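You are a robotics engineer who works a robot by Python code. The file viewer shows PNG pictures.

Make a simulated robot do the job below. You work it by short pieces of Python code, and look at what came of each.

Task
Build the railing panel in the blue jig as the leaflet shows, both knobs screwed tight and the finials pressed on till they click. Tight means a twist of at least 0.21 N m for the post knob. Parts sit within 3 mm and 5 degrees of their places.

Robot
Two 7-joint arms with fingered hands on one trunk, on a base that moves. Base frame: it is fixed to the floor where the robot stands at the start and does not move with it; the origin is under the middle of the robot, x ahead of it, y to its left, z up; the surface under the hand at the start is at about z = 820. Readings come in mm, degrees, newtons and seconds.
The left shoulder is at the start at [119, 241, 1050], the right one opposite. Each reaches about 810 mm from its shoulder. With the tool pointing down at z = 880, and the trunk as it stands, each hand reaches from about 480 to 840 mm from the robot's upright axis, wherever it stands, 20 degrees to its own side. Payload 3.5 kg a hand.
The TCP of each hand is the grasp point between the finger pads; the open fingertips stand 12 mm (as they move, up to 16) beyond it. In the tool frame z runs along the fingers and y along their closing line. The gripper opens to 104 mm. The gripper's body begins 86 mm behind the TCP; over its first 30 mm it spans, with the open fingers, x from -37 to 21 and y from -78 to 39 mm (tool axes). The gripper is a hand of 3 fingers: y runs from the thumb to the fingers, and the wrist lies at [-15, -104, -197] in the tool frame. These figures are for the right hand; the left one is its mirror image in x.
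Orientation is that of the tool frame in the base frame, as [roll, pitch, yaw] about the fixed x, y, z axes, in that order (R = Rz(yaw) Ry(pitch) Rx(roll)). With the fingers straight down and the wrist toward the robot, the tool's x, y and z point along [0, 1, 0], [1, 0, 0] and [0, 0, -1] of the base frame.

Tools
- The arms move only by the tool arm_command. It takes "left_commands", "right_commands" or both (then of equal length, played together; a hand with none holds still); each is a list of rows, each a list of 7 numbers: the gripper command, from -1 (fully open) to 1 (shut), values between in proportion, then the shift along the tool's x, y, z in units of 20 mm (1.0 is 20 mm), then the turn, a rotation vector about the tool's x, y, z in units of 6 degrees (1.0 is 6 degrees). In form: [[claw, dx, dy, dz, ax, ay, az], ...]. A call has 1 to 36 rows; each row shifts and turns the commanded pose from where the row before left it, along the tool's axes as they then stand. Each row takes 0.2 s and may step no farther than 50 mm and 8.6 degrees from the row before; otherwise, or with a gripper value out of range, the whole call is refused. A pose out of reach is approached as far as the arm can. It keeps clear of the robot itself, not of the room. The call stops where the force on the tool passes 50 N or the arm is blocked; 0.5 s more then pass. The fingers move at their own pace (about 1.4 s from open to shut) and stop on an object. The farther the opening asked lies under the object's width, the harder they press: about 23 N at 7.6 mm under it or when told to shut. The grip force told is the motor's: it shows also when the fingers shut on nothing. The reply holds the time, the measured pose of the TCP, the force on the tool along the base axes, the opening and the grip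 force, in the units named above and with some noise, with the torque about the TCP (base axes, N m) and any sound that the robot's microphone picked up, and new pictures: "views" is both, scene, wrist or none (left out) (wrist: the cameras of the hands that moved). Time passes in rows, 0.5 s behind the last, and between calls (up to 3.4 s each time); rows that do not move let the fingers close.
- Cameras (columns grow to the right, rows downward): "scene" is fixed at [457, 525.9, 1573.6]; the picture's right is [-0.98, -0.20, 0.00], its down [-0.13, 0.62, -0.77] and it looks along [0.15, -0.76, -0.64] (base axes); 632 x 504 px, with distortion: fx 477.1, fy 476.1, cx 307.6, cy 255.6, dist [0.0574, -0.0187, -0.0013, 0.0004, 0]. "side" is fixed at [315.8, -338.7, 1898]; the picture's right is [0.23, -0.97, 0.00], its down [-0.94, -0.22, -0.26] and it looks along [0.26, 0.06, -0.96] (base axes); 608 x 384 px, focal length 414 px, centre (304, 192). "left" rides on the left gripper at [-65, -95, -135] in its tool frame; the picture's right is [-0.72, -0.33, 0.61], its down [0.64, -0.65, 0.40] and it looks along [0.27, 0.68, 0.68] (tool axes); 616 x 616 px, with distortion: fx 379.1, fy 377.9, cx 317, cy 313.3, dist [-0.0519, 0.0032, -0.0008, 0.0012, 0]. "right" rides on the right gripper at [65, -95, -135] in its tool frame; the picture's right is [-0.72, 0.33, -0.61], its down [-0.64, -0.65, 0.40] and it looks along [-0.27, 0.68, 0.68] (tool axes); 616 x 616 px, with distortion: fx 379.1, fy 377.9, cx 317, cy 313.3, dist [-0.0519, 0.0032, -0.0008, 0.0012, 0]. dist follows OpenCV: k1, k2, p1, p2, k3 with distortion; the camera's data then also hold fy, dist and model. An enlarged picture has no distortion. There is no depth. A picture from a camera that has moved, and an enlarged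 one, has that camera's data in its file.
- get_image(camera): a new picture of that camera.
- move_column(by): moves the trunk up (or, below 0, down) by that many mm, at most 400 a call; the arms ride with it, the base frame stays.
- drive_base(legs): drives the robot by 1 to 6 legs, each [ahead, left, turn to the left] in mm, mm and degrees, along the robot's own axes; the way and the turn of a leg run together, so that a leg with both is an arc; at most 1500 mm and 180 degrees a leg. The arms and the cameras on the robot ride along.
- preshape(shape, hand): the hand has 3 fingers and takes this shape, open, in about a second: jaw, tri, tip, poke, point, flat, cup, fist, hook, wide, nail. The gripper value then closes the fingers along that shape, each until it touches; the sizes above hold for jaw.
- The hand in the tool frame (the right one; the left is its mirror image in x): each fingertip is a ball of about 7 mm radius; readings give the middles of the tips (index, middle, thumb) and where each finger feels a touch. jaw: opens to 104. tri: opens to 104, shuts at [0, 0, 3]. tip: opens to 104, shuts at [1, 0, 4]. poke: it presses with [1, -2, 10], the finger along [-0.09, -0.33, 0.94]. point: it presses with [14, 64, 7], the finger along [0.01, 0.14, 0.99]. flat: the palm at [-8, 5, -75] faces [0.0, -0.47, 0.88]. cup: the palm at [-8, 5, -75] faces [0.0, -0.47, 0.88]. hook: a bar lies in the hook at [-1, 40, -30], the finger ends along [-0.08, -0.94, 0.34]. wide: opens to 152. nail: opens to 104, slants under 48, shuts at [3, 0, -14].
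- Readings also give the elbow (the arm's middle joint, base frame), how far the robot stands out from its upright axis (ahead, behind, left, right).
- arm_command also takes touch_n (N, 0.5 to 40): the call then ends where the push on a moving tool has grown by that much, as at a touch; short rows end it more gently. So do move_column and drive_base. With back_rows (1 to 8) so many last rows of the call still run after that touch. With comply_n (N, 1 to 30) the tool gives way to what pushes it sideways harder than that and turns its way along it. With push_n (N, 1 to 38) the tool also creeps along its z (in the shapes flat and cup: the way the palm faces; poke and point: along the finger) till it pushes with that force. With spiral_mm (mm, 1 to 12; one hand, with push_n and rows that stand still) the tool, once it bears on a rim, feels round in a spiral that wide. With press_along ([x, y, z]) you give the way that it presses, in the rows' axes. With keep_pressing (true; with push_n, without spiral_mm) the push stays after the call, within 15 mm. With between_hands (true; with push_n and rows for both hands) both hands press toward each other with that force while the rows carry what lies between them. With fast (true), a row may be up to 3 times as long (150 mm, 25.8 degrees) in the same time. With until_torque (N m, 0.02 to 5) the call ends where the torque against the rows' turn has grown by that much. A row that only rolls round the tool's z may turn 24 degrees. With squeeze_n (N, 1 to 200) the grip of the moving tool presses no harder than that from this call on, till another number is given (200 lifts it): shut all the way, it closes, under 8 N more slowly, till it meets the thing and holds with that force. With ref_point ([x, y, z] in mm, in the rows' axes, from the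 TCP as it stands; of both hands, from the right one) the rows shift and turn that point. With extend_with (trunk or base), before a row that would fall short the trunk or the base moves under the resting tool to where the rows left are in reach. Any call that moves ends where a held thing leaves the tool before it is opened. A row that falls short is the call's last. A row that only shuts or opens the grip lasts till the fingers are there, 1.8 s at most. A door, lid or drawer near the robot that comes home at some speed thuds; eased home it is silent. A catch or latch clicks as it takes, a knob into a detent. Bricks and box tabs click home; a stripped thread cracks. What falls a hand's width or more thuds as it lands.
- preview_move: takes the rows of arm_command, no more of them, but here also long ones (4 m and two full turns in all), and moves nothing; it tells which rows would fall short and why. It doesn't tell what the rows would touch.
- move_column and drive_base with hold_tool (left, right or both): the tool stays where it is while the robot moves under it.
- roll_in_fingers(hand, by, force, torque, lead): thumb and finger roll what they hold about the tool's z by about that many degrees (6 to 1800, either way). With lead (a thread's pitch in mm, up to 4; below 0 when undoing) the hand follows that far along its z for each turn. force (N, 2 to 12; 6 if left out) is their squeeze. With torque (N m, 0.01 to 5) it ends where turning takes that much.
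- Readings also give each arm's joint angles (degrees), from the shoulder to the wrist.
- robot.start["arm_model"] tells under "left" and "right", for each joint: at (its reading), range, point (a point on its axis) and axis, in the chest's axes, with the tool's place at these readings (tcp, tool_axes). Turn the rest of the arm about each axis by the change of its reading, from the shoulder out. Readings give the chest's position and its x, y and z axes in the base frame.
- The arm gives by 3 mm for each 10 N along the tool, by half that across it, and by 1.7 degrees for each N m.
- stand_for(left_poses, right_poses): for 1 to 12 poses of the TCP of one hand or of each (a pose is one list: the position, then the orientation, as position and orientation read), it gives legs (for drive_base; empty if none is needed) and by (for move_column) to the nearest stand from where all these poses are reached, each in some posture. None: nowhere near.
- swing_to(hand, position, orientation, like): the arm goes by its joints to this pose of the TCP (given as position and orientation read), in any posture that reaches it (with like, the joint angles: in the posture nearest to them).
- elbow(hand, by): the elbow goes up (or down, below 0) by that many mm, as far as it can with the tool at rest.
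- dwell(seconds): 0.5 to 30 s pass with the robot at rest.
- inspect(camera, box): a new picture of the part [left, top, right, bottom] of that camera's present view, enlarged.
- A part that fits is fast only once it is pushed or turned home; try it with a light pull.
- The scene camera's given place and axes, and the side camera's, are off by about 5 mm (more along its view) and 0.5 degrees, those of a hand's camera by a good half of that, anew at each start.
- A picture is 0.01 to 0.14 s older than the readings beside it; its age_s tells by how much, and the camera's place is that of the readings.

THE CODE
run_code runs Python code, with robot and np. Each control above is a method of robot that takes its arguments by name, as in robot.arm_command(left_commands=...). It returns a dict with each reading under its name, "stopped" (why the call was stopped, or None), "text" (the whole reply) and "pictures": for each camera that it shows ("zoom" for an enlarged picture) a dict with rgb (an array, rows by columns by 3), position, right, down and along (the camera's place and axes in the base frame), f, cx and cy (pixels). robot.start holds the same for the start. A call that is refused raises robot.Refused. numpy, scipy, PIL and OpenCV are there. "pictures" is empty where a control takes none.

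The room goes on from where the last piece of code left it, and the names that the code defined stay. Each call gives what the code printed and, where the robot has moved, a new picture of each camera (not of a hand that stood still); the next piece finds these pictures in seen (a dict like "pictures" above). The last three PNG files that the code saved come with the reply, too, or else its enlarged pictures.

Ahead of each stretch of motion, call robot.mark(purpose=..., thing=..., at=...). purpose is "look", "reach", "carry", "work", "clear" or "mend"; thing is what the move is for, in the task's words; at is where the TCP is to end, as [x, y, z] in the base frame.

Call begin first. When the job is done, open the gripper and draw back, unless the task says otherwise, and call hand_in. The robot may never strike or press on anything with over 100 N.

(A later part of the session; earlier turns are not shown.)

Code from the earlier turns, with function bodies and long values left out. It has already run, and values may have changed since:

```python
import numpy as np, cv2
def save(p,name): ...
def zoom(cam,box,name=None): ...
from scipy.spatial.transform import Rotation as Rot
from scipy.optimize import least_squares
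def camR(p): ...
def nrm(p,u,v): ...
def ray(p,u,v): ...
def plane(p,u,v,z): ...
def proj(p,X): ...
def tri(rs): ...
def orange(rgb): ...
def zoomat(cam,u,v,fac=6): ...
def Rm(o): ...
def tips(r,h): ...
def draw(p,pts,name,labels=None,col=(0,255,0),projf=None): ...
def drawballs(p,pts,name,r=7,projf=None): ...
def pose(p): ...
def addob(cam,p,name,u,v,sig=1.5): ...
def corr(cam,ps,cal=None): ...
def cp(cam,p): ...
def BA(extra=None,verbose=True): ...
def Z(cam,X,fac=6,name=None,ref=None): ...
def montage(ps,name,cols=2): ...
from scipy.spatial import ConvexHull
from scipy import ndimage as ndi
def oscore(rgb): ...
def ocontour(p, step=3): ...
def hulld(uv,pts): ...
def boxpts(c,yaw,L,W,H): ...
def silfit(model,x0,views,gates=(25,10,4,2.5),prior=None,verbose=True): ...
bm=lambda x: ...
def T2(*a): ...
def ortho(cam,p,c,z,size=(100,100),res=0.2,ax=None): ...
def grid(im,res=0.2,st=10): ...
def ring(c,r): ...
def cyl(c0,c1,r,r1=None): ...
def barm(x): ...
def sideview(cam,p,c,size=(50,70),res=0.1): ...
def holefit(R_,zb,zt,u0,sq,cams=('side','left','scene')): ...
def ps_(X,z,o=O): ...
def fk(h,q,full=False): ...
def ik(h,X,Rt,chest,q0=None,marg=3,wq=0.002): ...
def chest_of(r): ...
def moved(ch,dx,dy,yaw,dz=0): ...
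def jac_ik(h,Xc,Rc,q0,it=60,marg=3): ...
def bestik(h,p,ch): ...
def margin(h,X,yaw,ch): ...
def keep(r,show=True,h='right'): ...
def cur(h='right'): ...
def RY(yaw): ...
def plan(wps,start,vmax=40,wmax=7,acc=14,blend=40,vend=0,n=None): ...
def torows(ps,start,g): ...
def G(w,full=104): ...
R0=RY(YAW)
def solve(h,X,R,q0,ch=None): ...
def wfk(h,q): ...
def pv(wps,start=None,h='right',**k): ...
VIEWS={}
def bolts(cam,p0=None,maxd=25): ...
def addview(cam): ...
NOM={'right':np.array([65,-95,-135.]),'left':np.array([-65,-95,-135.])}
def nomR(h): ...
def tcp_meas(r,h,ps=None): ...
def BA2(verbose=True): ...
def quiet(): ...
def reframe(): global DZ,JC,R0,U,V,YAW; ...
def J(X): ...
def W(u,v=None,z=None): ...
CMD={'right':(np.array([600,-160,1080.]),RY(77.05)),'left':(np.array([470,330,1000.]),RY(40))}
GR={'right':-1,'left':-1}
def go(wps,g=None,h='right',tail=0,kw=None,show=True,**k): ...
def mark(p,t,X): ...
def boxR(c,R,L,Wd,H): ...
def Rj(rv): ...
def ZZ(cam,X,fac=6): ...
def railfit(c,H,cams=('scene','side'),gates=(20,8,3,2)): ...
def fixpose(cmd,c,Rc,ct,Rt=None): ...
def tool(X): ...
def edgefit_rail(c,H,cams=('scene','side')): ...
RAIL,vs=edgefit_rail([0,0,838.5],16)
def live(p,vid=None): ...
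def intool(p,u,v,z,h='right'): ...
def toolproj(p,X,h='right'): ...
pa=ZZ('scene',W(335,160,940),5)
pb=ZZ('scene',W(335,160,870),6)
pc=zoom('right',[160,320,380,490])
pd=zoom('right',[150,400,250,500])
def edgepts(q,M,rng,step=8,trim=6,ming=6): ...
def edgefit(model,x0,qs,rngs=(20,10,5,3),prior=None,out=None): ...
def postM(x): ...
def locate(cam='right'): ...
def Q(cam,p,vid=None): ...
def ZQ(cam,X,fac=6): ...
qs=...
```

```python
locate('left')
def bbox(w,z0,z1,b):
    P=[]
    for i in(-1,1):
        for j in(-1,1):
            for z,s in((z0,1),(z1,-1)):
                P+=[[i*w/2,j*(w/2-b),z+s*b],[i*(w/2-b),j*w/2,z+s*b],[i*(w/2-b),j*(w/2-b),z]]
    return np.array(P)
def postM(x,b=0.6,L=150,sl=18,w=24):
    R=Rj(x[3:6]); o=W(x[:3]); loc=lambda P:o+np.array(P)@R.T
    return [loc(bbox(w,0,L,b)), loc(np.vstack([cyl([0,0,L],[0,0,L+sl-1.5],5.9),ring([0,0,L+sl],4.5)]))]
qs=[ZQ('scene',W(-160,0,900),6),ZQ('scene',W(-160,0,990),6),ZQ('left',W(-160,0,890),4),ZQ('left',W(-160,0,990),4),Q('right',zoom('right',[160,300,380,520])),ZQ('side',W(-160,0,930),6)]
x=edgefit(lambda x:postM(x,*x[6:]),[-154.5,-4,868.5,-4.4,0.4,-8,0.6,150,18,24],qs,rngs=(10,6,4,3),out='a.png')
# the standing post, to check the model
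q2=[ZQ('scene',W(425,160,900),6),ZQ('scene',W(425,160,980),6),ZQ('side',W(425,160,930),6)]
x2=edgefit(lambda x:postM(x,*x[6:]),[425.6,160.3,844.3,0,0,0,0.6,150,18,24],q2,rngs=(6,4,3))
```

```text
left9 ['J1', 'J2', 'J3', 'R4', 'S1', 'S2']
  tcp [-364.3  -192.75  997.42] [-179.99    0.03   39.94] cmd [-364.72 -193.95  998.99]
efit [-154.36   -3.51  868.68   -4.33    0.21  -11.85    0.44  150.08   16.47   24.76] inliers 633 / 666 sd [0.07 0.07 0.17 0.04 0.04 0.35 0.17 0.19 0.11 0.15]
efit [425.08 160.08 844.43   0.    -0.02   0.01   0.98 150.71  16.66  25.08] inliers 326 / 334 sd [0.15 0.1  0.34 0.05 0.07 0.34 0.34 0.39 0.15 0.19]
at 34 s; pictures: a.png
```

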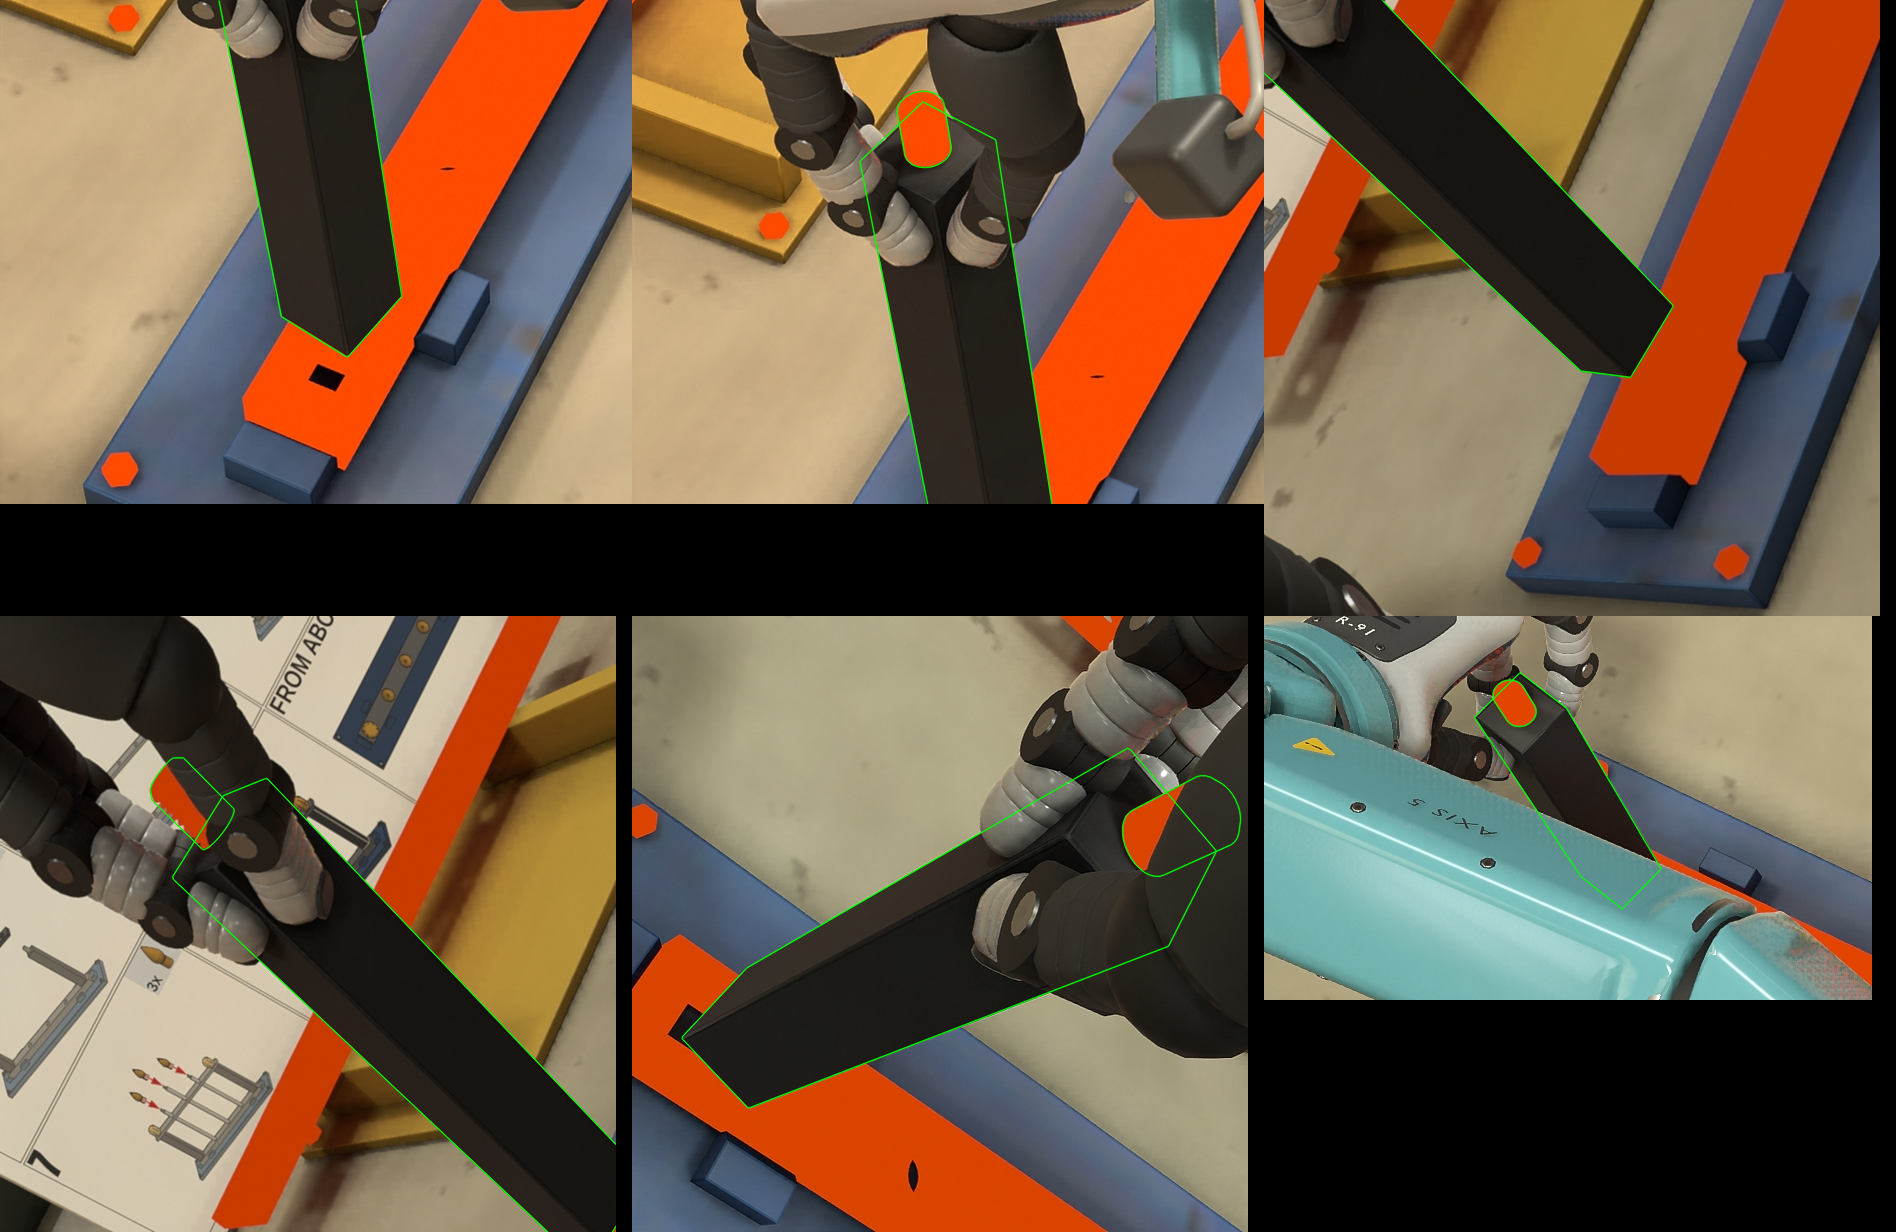

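```python
pM=lambda x:postM(x,0.6,150.2,16.5,24.85)
def railpt(u,z=0): 
    a=np.radians(RAIL[3]); return np.array([RAIL[0]+u*np.cos(a),RAIL[1]+u*np.sin(a),z])
RAIL,_=edgefit_rail([0,0,838.5],16)
t=fixpose(CMD['right'],W(x[:3]),Rj(x[3:6]),W(railpt(-160,866.5)))
mark('carry','post',t[0])
r=go([t],wmax=4,vmax=20,acc=8,kw=dict(squeeze_n=14))
def postlook(x0,left=True,rngs=(14,8,4,3)):
    locate()
    if left: locate('left')
    c=np.array(x0[:3])
    qs=[ZQ('scene',W(c+[0,0,30]),6),ZQ('scene',W(c+[0,0,120]),6),Q('right',zoom('right',[160,300,380,520])),ZQ('side',W(c+[0,0,60]),6)]
    if left: qs+=[ZQ('left',W(c+[0,0,25]),4),ZQ('left',W(c+[0,0,120]),4)]
    return edgefit(pM,x0,qs,rngs=rngs,out='a.png')
x=postlook([-160.2,0,866.5,0,0,0])
```

```text
fit [ -0.09  -0.02 838.09  -0.07] rms 0.23 [129, 241, 91, 83, 217, 177]
t 35.9 stop: None | J [-169.     -4.36 1002.79] ori [175.6, 0.5, 88.9] F [-0.9, -0.3, -2.7] T [0.04, -0.04, 0.02] w 10.1 13.8
    right_touch: [[3.0, 1.9, 1.3], [-12.9, 14.1, 5.3], [-2.9, -8.9, 3.6]]
    right joints allow a turn about the tool's z of: [40.0, -120.0]
    rows 6 cmd [-168.65   -5.77 1003.66] q [130.1, -4.3, -90.4, 80.8, 72.7, -89.2, 85.9] tips [[5.6, 3.1, 2.0], [-14.1, 17.6, 4.8], [-2.0, -14.4, 2.8]]
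right10 ['J1', 'J2', 'R4', 'S1']
  tcp [-167.66   -5.86 1002.74] [175.63   0.55  89.01] cmd [-168.66   -5.77 1003.66]
left11 ['J1', 'J2', 'J3', 'R4', 'S1', 'S2']
  tcp [-364.39 -192.91  997.32] [-179.99   -0.     39.95] cmd [-364.7  -194.    998.99]
efit [-164.63    3.3   865.62    1.7     2.41   -4.19] inliers 625 / 677 sd [0.04 0.05 0.06 0.03 0.02 0.17]
at 36 s; pictures: scene, right, side, a.png
```

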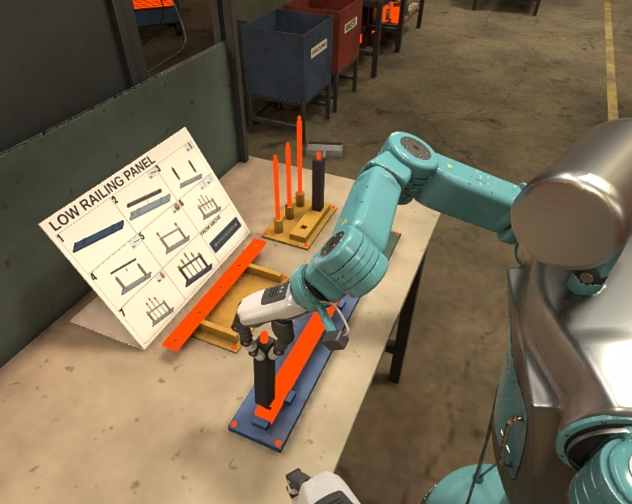

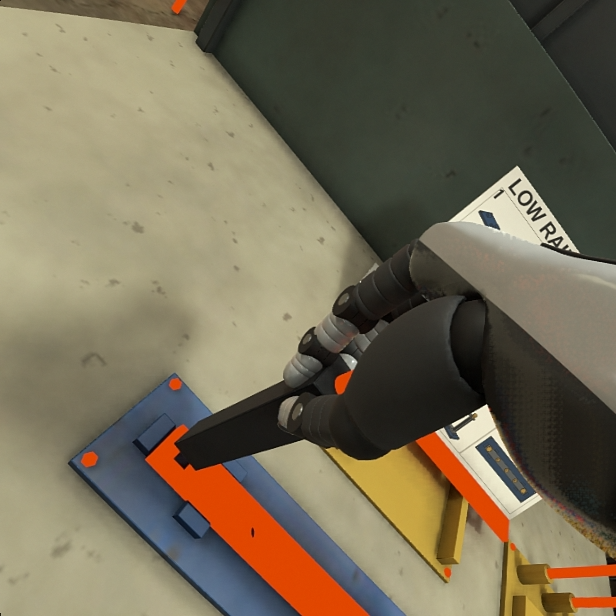

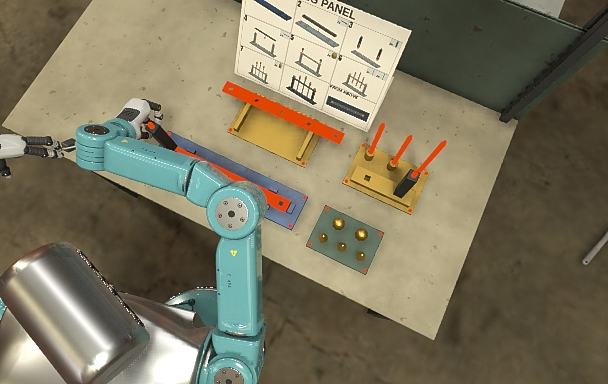

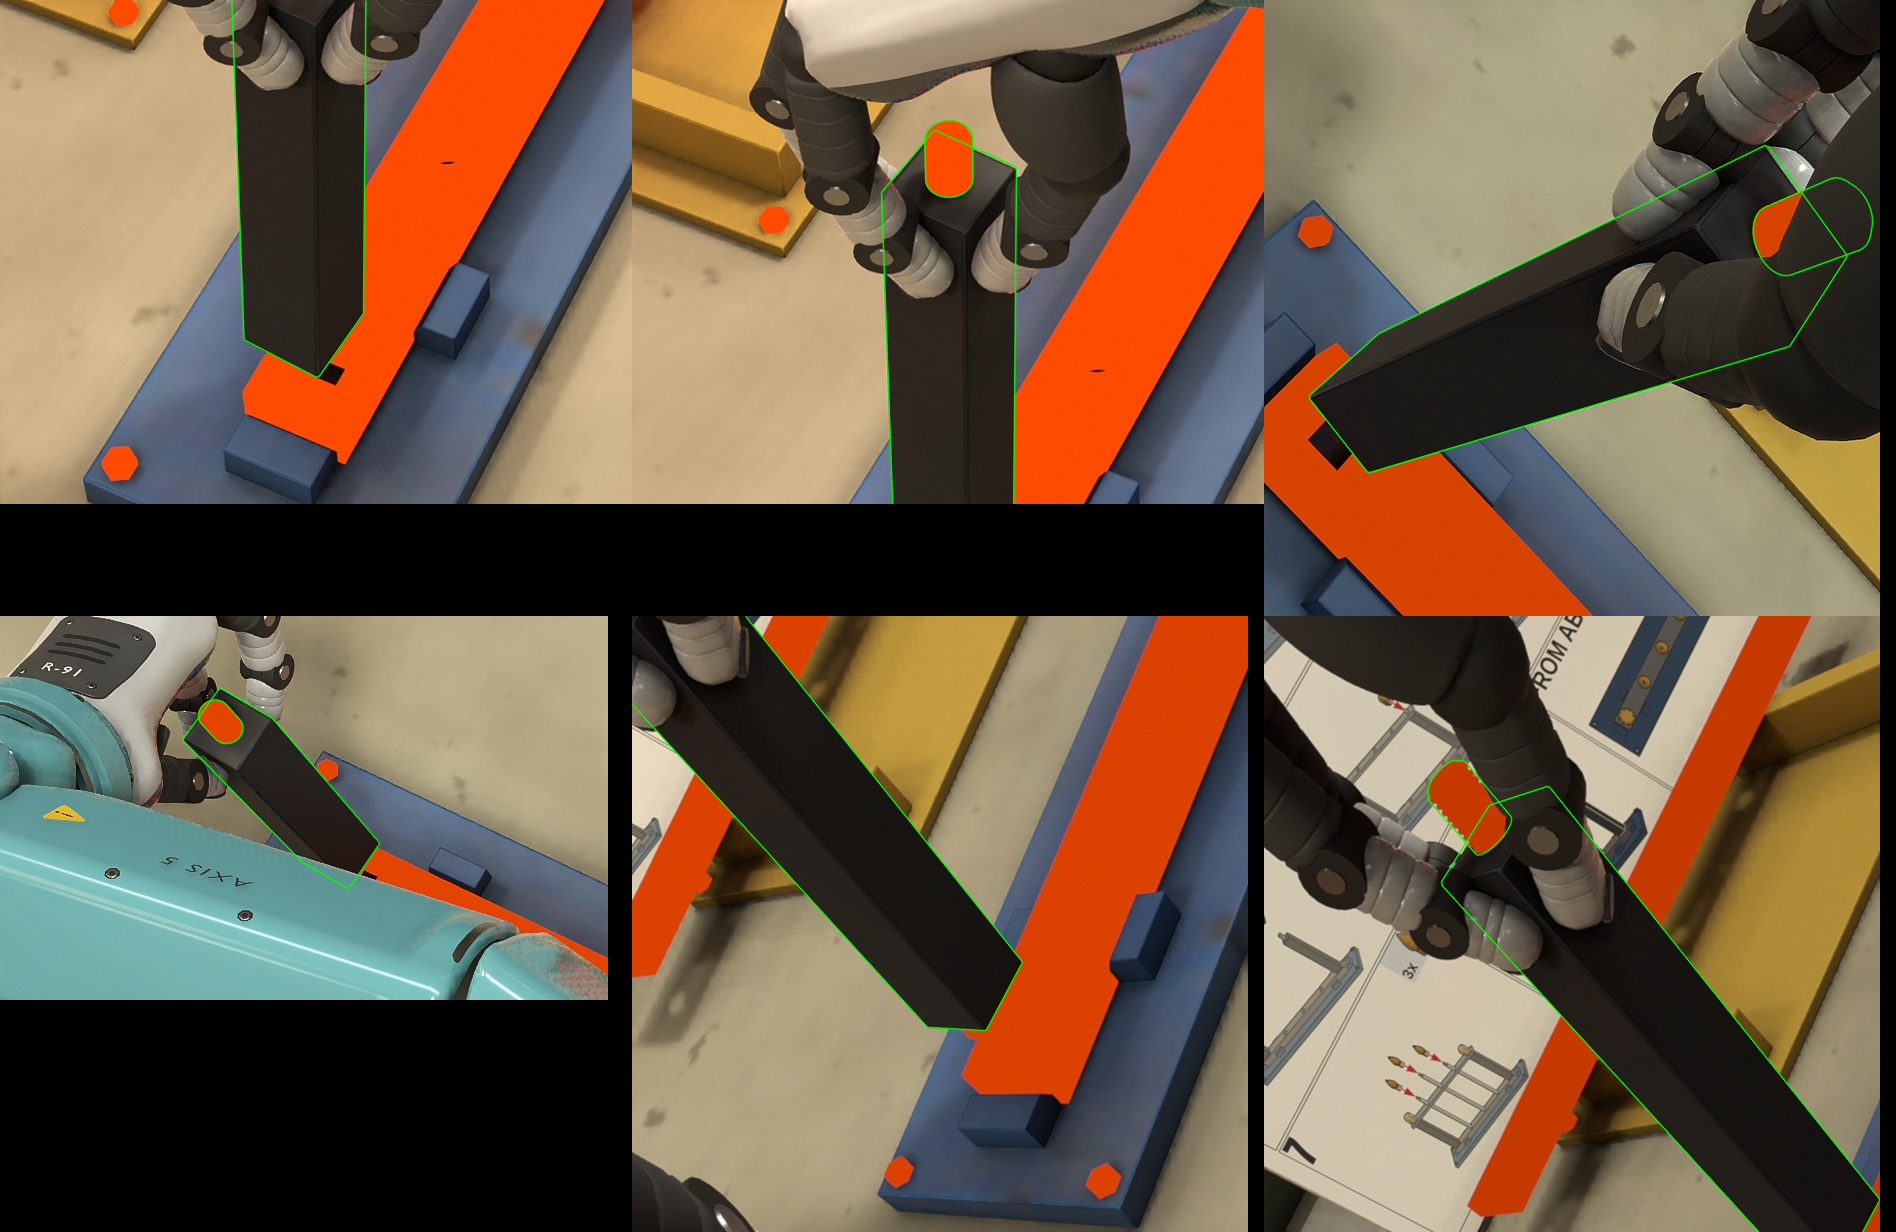

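```python
t=fixpose(CMD['right'],W(x[:3]),Rj(x[3:6]),W(railpt(-160,864.5)))
mark('carry','post',t[0])
r=go([t],wmax=3,vmax=15,acc=8)
x=postlook([-160.1,0,864.5,0,0,0])
```

```text
t 36.9 stop: None | J [-170.86   -6.17 1001.29] ori [178.0, 2.5, 93.0] F [-0.2, 0.5, -2.2] T [0.01, -0.01, 0.02] w 10.0 14.2
    right_touch: [[1.9, 2.0, 4.8], [-12.1, 13.9, 4.2], [-4.3, -10.0, 3.4]]
    right joints allow a turn about the tool's z of: [40.0, -110.0]
    rows 4 cmd [-169.38   -5.32 1002.47] q [129.5, -4.7, -89.7, 78.2, 74.4, -88.5, 79.3] tips [[5.8, 2.4, 2.1], [-13.4, 17.8, 5.2], [-3.0, -14.9, 3.3]]
right12 ['J1', 'J2', 'R4', 'S1']
  tcp [-168.43   -5.63 1002.02] [177.97   2.56  92.95] cmd [-169.47   -5.13 1002.59]
left13 ['J1', 'J2', 'J3', 'R4', 'S1', 'S2']
  tcp [-364.39 -192.71  997.45] [-179.98   -0.01   39.95] cmd [-364.82 -193.75  999.11]
efit [-160.11    0.6   864.96    0.25    0.21    3.41] inliers 559 / 684 sd [0.1  0.07 0.06 0.03 0.04 0.34]
at 37 s; pictures: scene, right, side, a.png
```

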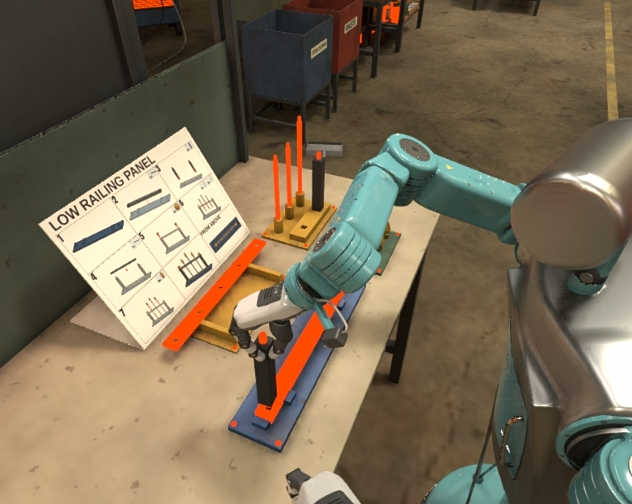

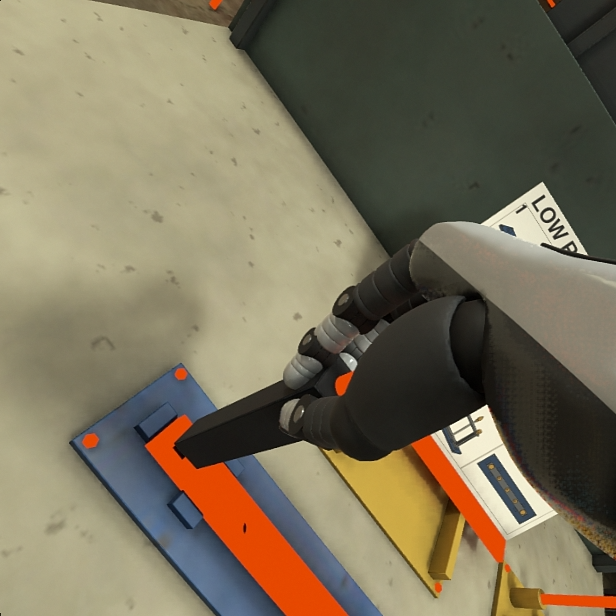

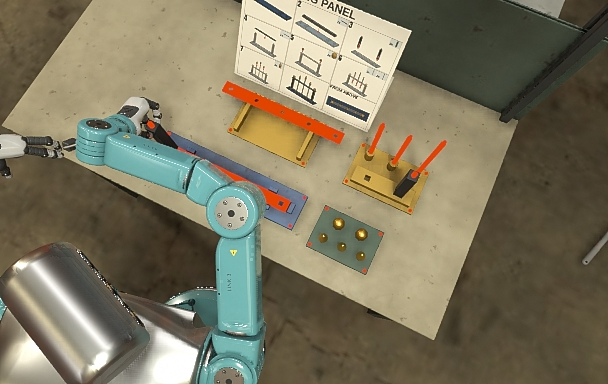

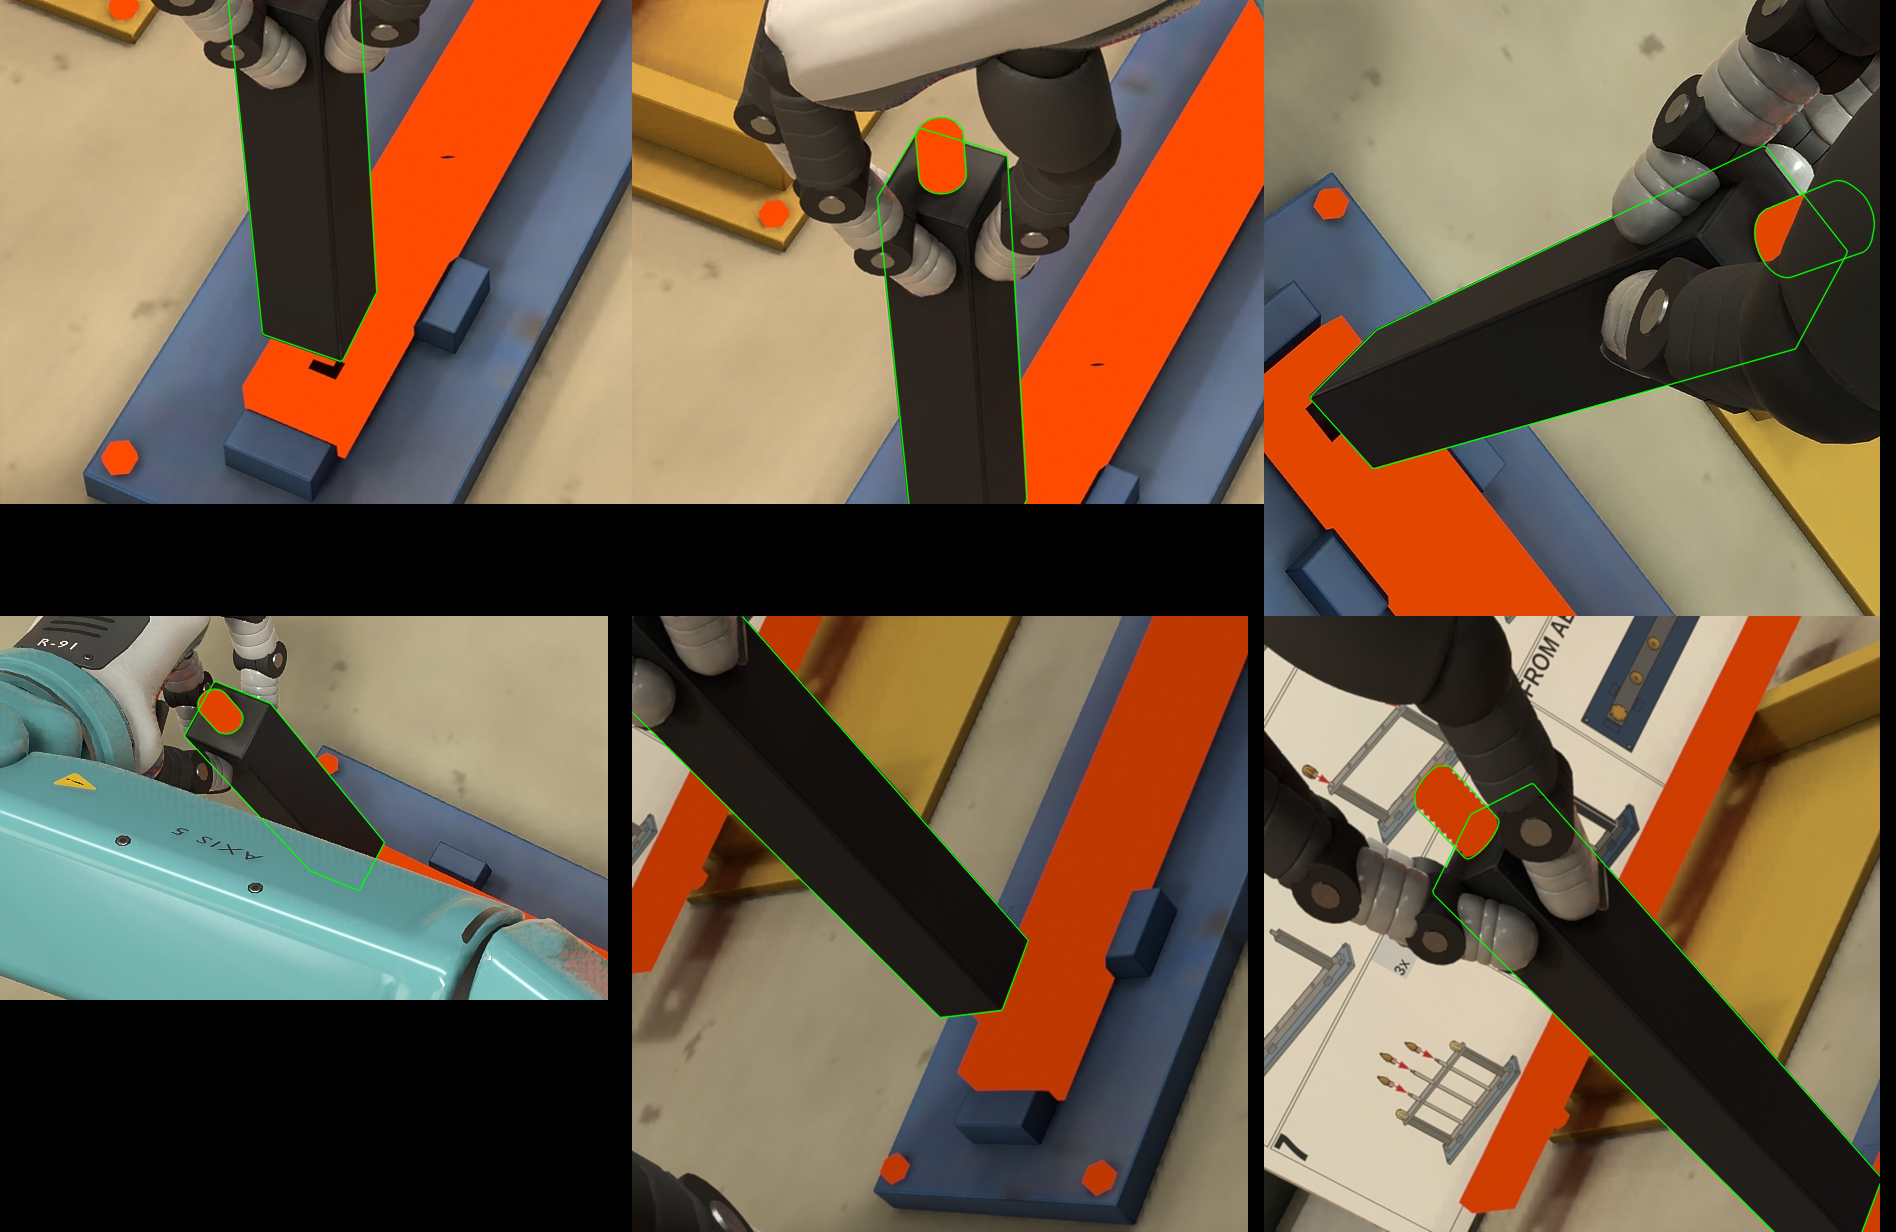

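```python
xx=x.copy(); xx[5]=2.0
a=fixpose(CMD['right'],W(xx[:3]),Rj(xx[3:6]),W(railpt(-160,863))); b=fixpose(CMD['right'],W(xx[:3]),Rj(xx[3:6]),W(railpt(-160,844.8)))
mark('carry','post',b[0])
r=go([a,b],blend=0.5,wmax=0.8,vmax=3,acc=3,kw=dict(touch_n=7))
x=postlook([-160.1,0,847,0,0,0],rngs=(20,10,5,3))
```

```text
t 39.1 stop: None | J [-170.18   -3.77  984.21] ori [178.4, 2.8, 91.2] F [-0.3, 2.2, 2.3] T [0.03, 0.04, 0.01] w 10.0 14.3
    right_touch: [[1.7, 2.3, 7.7], [-12.1, 13.8, 5.1], [-3.8, -9.3, 3.8]]
    right joints allow a turn about the tool's z of: [40.0, -110.0]
    rows 9 cmd [-170.07   -4.62  982.42] q [127.8, -5.5, -91.0, 78.2, 73.2, -88.9, 81.6] tips [[5.8, 2.4, 2.1], [-13.4, 17.8, 5.2], [-3.0, -14.9, 3.3]]
right14 ['J1', 'J2', 'R4', 'S1']
  tcp [-168.82   -4.66  984.23] [178.39   2.92  91.17] cmd [-170.08   -4.57  982.44]
left15 ['J1', 'J2', 'J3', 'R4', 'S1', 'S2']
  tcp [-364.45 -192.95  997.65] [-179.99   -0.02   39.95] cmd [-364.83 -193.69  999.14]
efit [-160.24   -0.01  846.93   -0.27    0.27    2.57] inliers 615 / 679 sd [0.04 0.05 0.06 0.03 0.02 0.21]
at 39 s; pictures: scene, right, side, a.png
```

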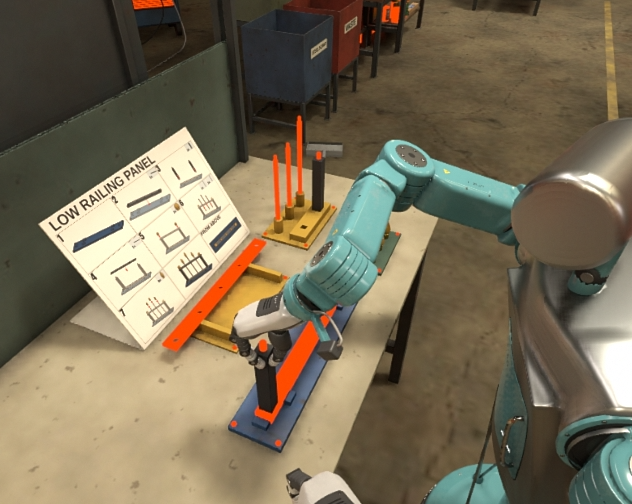

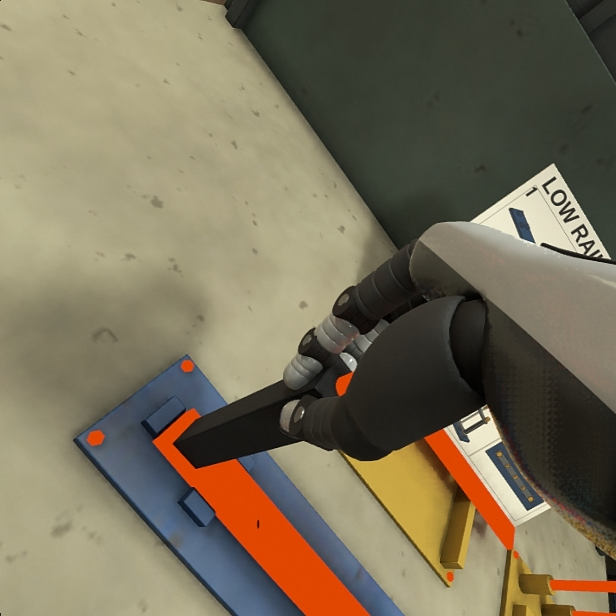

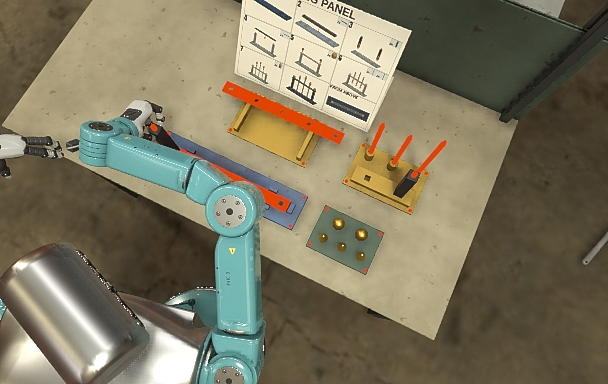

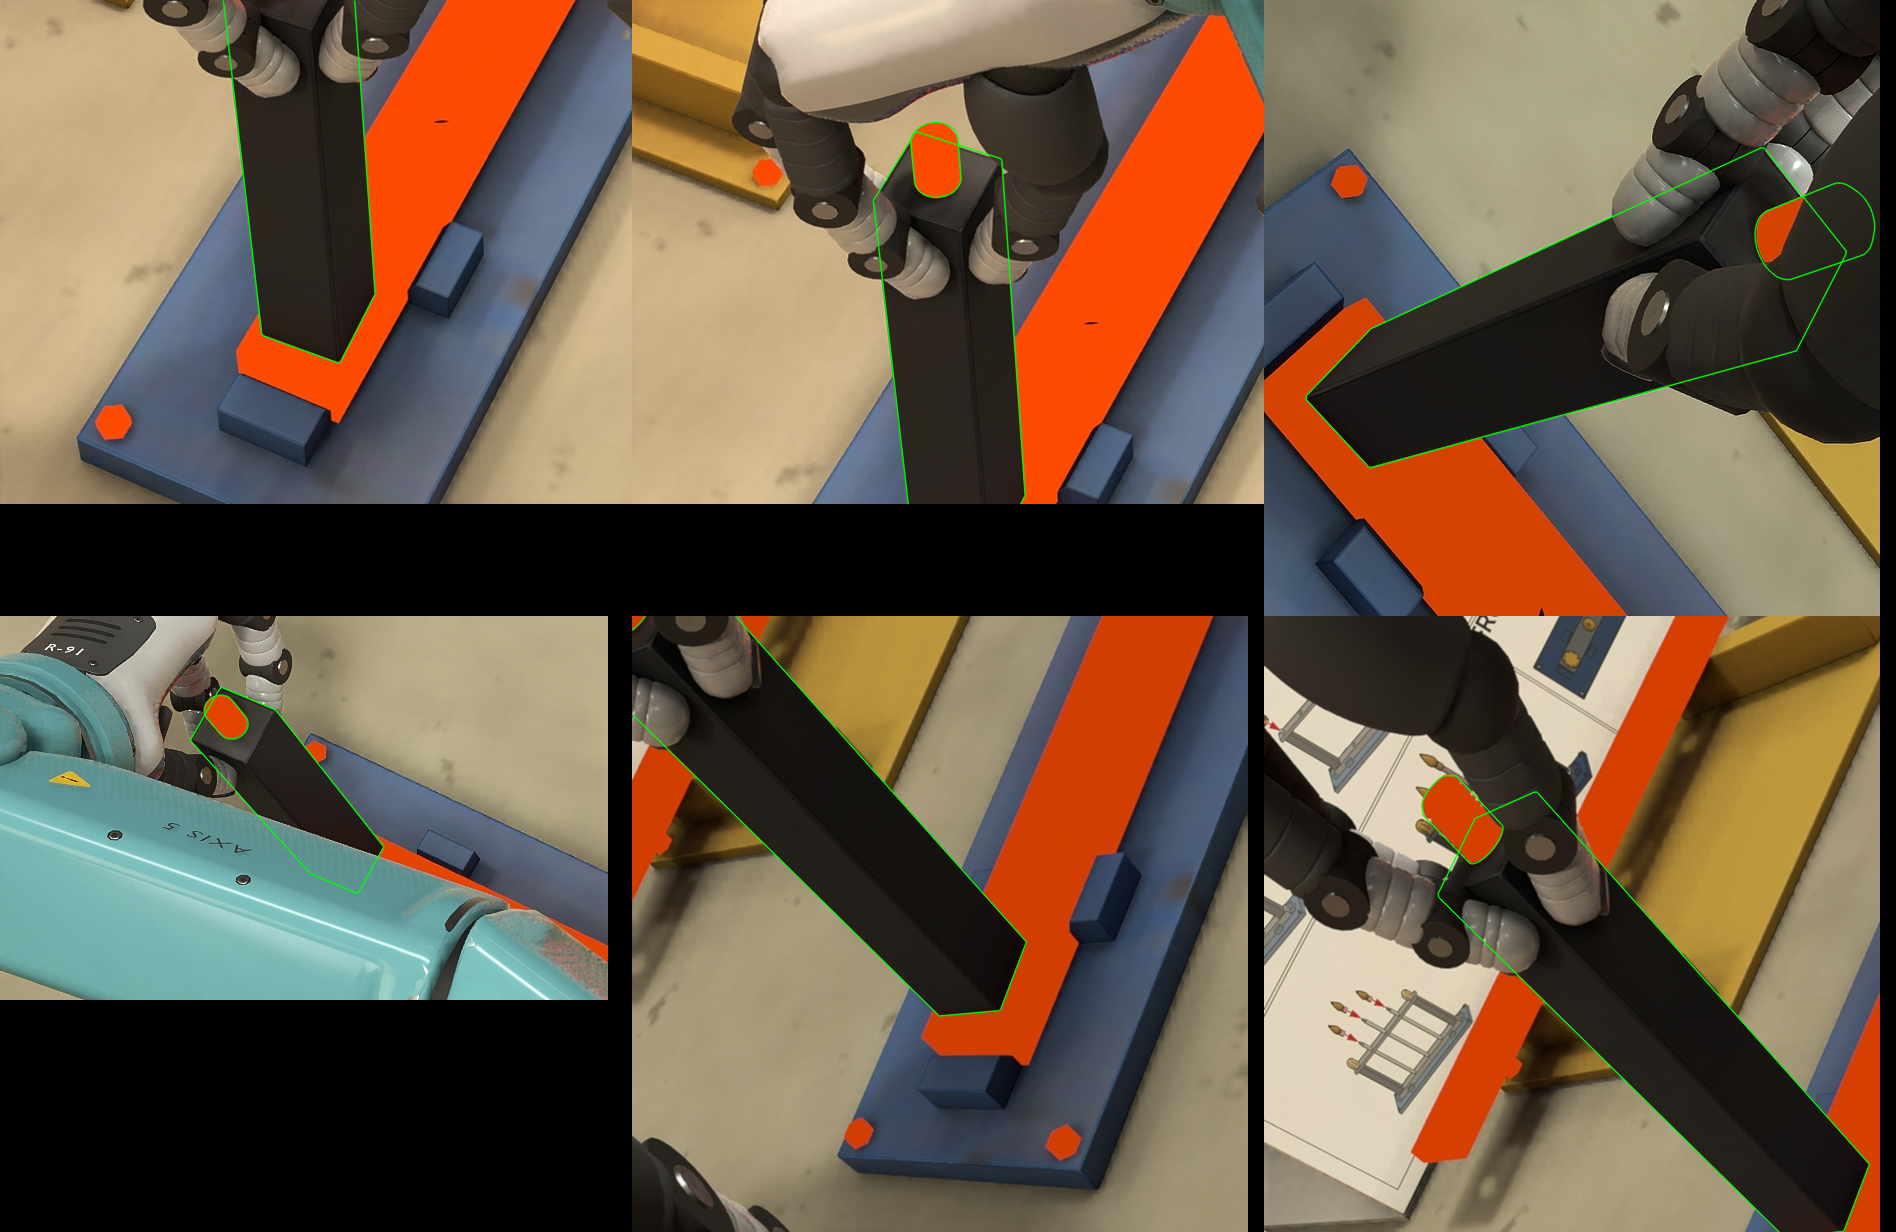

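```python
x2=edgefit(pM,[425.1,160.1,844.4,0,0,0],[ZQ('scene',W(425,160,900),6),ZQ('scene',W(425,160,980),6),ZQ('side',W(425,160,930),6)],rngs=(6,4,3))
t=fixpose(CMD['right'],W(-160.2,0,846.9),Rj([0,0,2.3]),W(-160.2,0,846.5))
mark('work','post',t[0])
r=go([t],n=2,show=False)
c=J(CMD['right'][0])
mark('clear','post',W(c[0],c[1],1040))
r=go([],g=G(54),tail=1)
R12=R0@Rot.from_euler('y',-12,degrees=True).as_matrix()
pu,pv_=x2[0]-3.3-1.0,x2[1]+1.9
Rc=CMD['right'][1]
mark('reach','post',W(pu,pv_,981))
ps=plan([(W(c[0],c[1],1045),Rc),(W(pu-15,95,1055),R12),(W(pu,pv_,1050),R12),(W(pu,pv_,981),R12)],CMD['right'],blend=[14,35,18],vmax=44,acc=10)
print(robot.preview_move(right_commands=torows(ps,CMD['right'],0))['text'].split('\n')[0],len(ps))
r=go([(W(c[0],c[1],1045),Rc),(W(pu-15,95,1055),R12),(W(pu,pv_,1050),R12),(W(pu,pv_,981),R12)],g=lambda n:[G(54)]*6+[G(39)]*(n-6),blend=[14,35,18],vmax=44,acc=10)
locate()
montage([ZZ('scene',W(pu,pv_,990),6),ZZ('side',W(pu,pv_+20,990),6)],'a.png')
```

```text
efit [425.01 160.02 844.97  -0.03   0.03   0.03] inliers 325 / 335 sd [0.12 0.09 0.1  0.04 0.06 0.29]
t 41.9 stop: None | J [-170.48   -4.21  984.44] ori [178.3, 2.8, 89.0] F [0.8, -0.1, 0.3] T [0.03, -0.02, 0.0] w 54.1 0.1
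    left_mean force: [-0.24, -0.05, 0.11]
    right_mean force: [-0.21, 0.18, -0.33]
    right joints allow a turn about the tool's z of: [40.0, -120.0]
    rows 1 cmd [-170.24   -4.18  982.05] q [128.0, -6.3, -91.0, 77.5, 73.3, -90.0, 83.3] tips [[4.5, 34.0, 3.6], [-11.4, 33.9, 3.5], [-1.2, -34.6, 3.2]]
every row is in reach 22
t 46.8 stop: None | J [421.25 162.06 981.24] ori [179.9, 12.1, 77.3] F [-0.9, 0.0, -0.1] T [-0.01, -0.01, 0.01] w 39.5 0.0
    right joints allow a turn about the tool's z of: [120.0, -70.0]
    rows 22 cmd [420.71 161.92 981.  ] q [124.2, 71.9, -89.6, 88.3, 68.4, -79.7, 24.1] tips [[5.6, 26.3, 3.9], [-10.9, 27.2, 4.3], [0.0, -27.8, 3.1]]
right16 ['S1', 'S4', 'G3']
  tcp [422.54 160.67 981.68] [179.95  12.07  77.35] cmd [420.69 161.71 981.09]
at 47 s; pictures: scene, right, side, a.png
```

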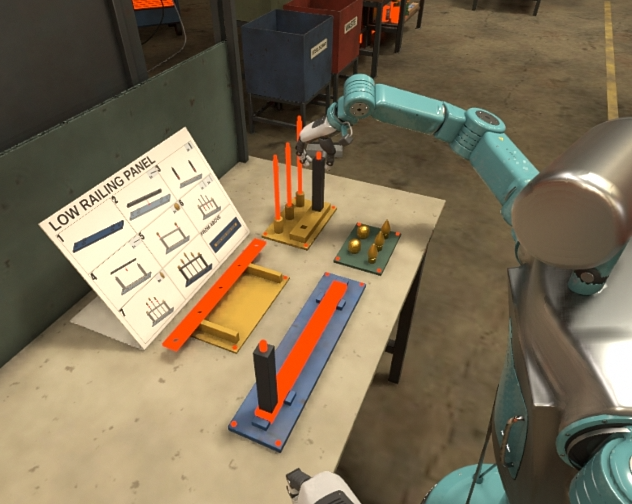

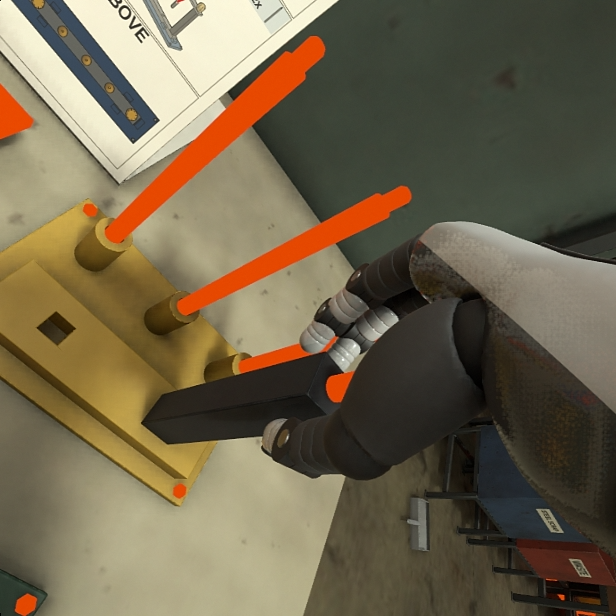

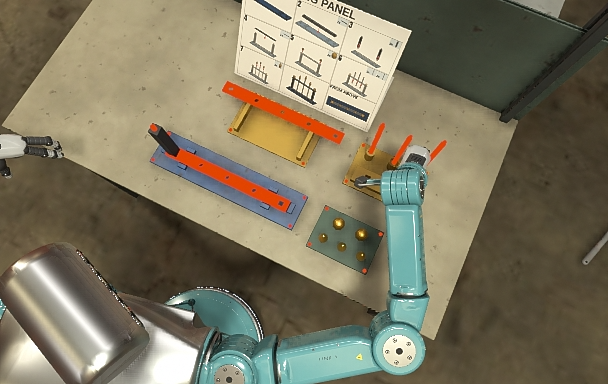

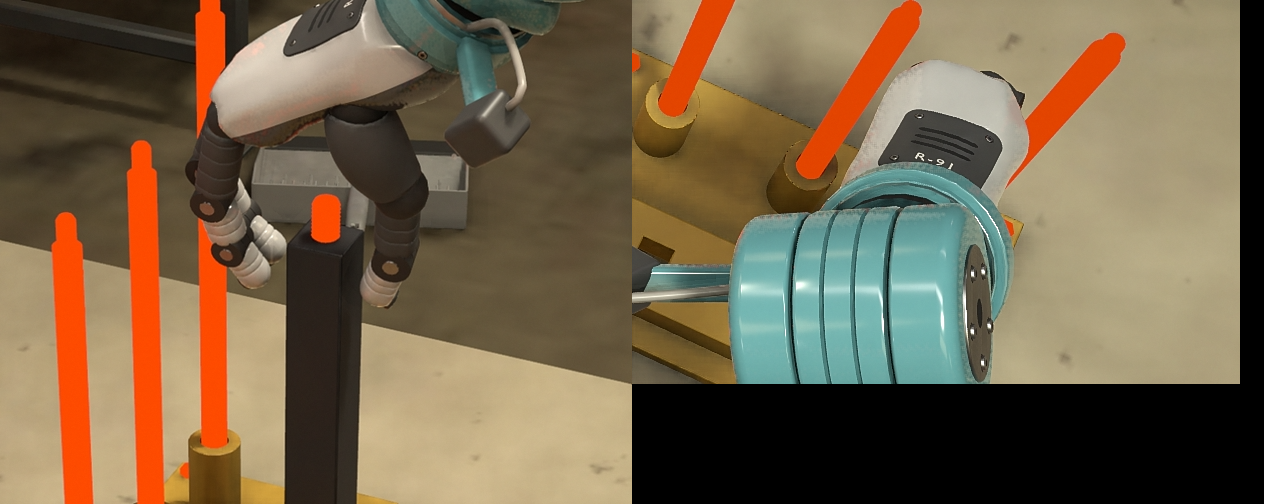

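```python
r=go([],g=1,tail=1,kw=dict(squeeze_n=10))
```

```text
t 48.2 stop: None | J [420.97 162.1  981.22] ori [179.9, 12.1, 77.4] F [0.1, 0.1, -0.6] T [-0.05, 0.02, -0.01] w 20.3 9.9
    left_mean force: [0.08, -0.11, -0.1]
    right_mean force: [0.32, 0.2, 0.08]
    right_touch: [[5.6, 9.1, 3.9], [-11.2, 10.3, 4.7], [-0.2, -15.4, 2.6]]
    right joints allow a turn about the tool's z of: [120.0, -70.0]
    rows 1 cmd [420.69 161.71 981.09] q [124.1, 71.8, -89.6, 88.3, 68.4, -79.6, 24.1] tips [[6.6, 15.8, 4.4], [-10.9, 14.2, 4.3], [-0.3, -20.4, 2.5]]
at 48 s; pictures: scene, right, side
```

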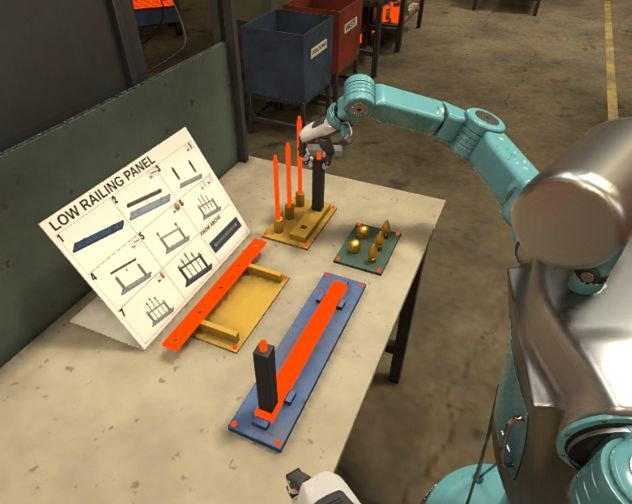

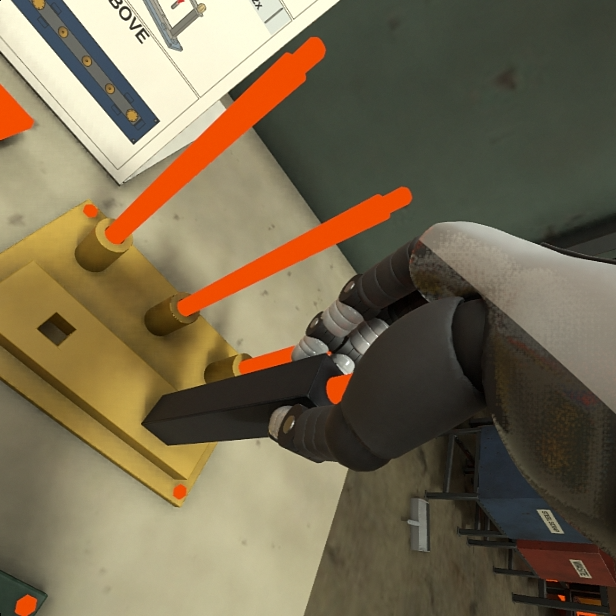

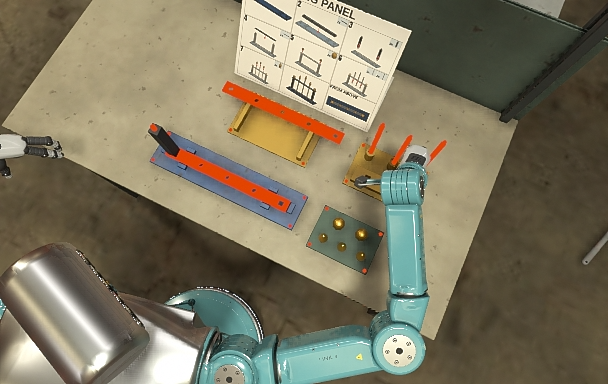

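```python
c=J(CMD['right'][0]); h=railpt(160); tu,tv=h[0]-4.2,h[1]+2.2
mark('carry','post',W(tu,tv,983))
p1=plan([(W(c[0],c[1],1004),R12)],CMD['right'],vmax=8,acc=4,vend=8)
p2=plan([(W(c[0],c[1],1022),R12),(W(c[0]-25,105,1024),R12),(W(tu,tv,1024),R12),(W(tu,tv,1003),R12)],p1[-1],blend=[9,30,12],vmax=32,acc=10)
def run(ps,g=None,h='right',show=True,**kw):
    g=GR[h] if g is None else g
    rows=torows(ps,CMD[h],g)
    r=keep(robot.arm_command(**{h+'_commands':rows},**kw),show,h); GR[h]=rows[-1][0]
    CMD[h]=ps[-1] if not r['stopped'] else cur(h)
    if show: print('    rows',len(rows),'cmd',J(CMD[h][0]),'q',r[h+'_joint angles'],'tips',r[h+'_fingertips'])
    return r
r=run(p1+p2)
x=postlook([160,0,866.5,0,0,0],left=False,rngs=(24,12,6,3))
```

```text
t 52.3 stop: None | J [ 156.53    2.64 1003.22] ori [179.9, 12.1, 77.3] F [0.3, 0.9, -2.9] T [-0.01, 0.02, 0.03] w 18.5 10.1
    right_touch: [[6.9, 9.8, 4.0], [-11.4, 9.7, 5.2], [-0.5, -15.6, 3.3]]
    right joints allow a turn about the tool's z of: [120.0, -190.0]
    rows 18 cmd [ 155.71    1.98 1003.  ] q [140.0, 46.0, -96.4, 124.0, 81.5, -101.2, 81.3] tips [[6.6, 15.8, 4.4], [-12.1, 15.1, 5.6], [-0.3, -20.4, 2.5]]
right17 ['J4', 'R2', 'R4', 'S4', 'G1', 'G2', 'G3']
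  tcp [ 156.54    1.54 1002.65] [179.99  12.08  77.33] cmd [ 155.73    2.   1002.8 ]
efit [155.68   0.91 865.74   0.24   1.7   -0.51] inliers 363 / 401 sd [0.1  0.07 0.09 0.04 0.05 0.27]
at 52 s; pictures: scene, right, side, a.png
```

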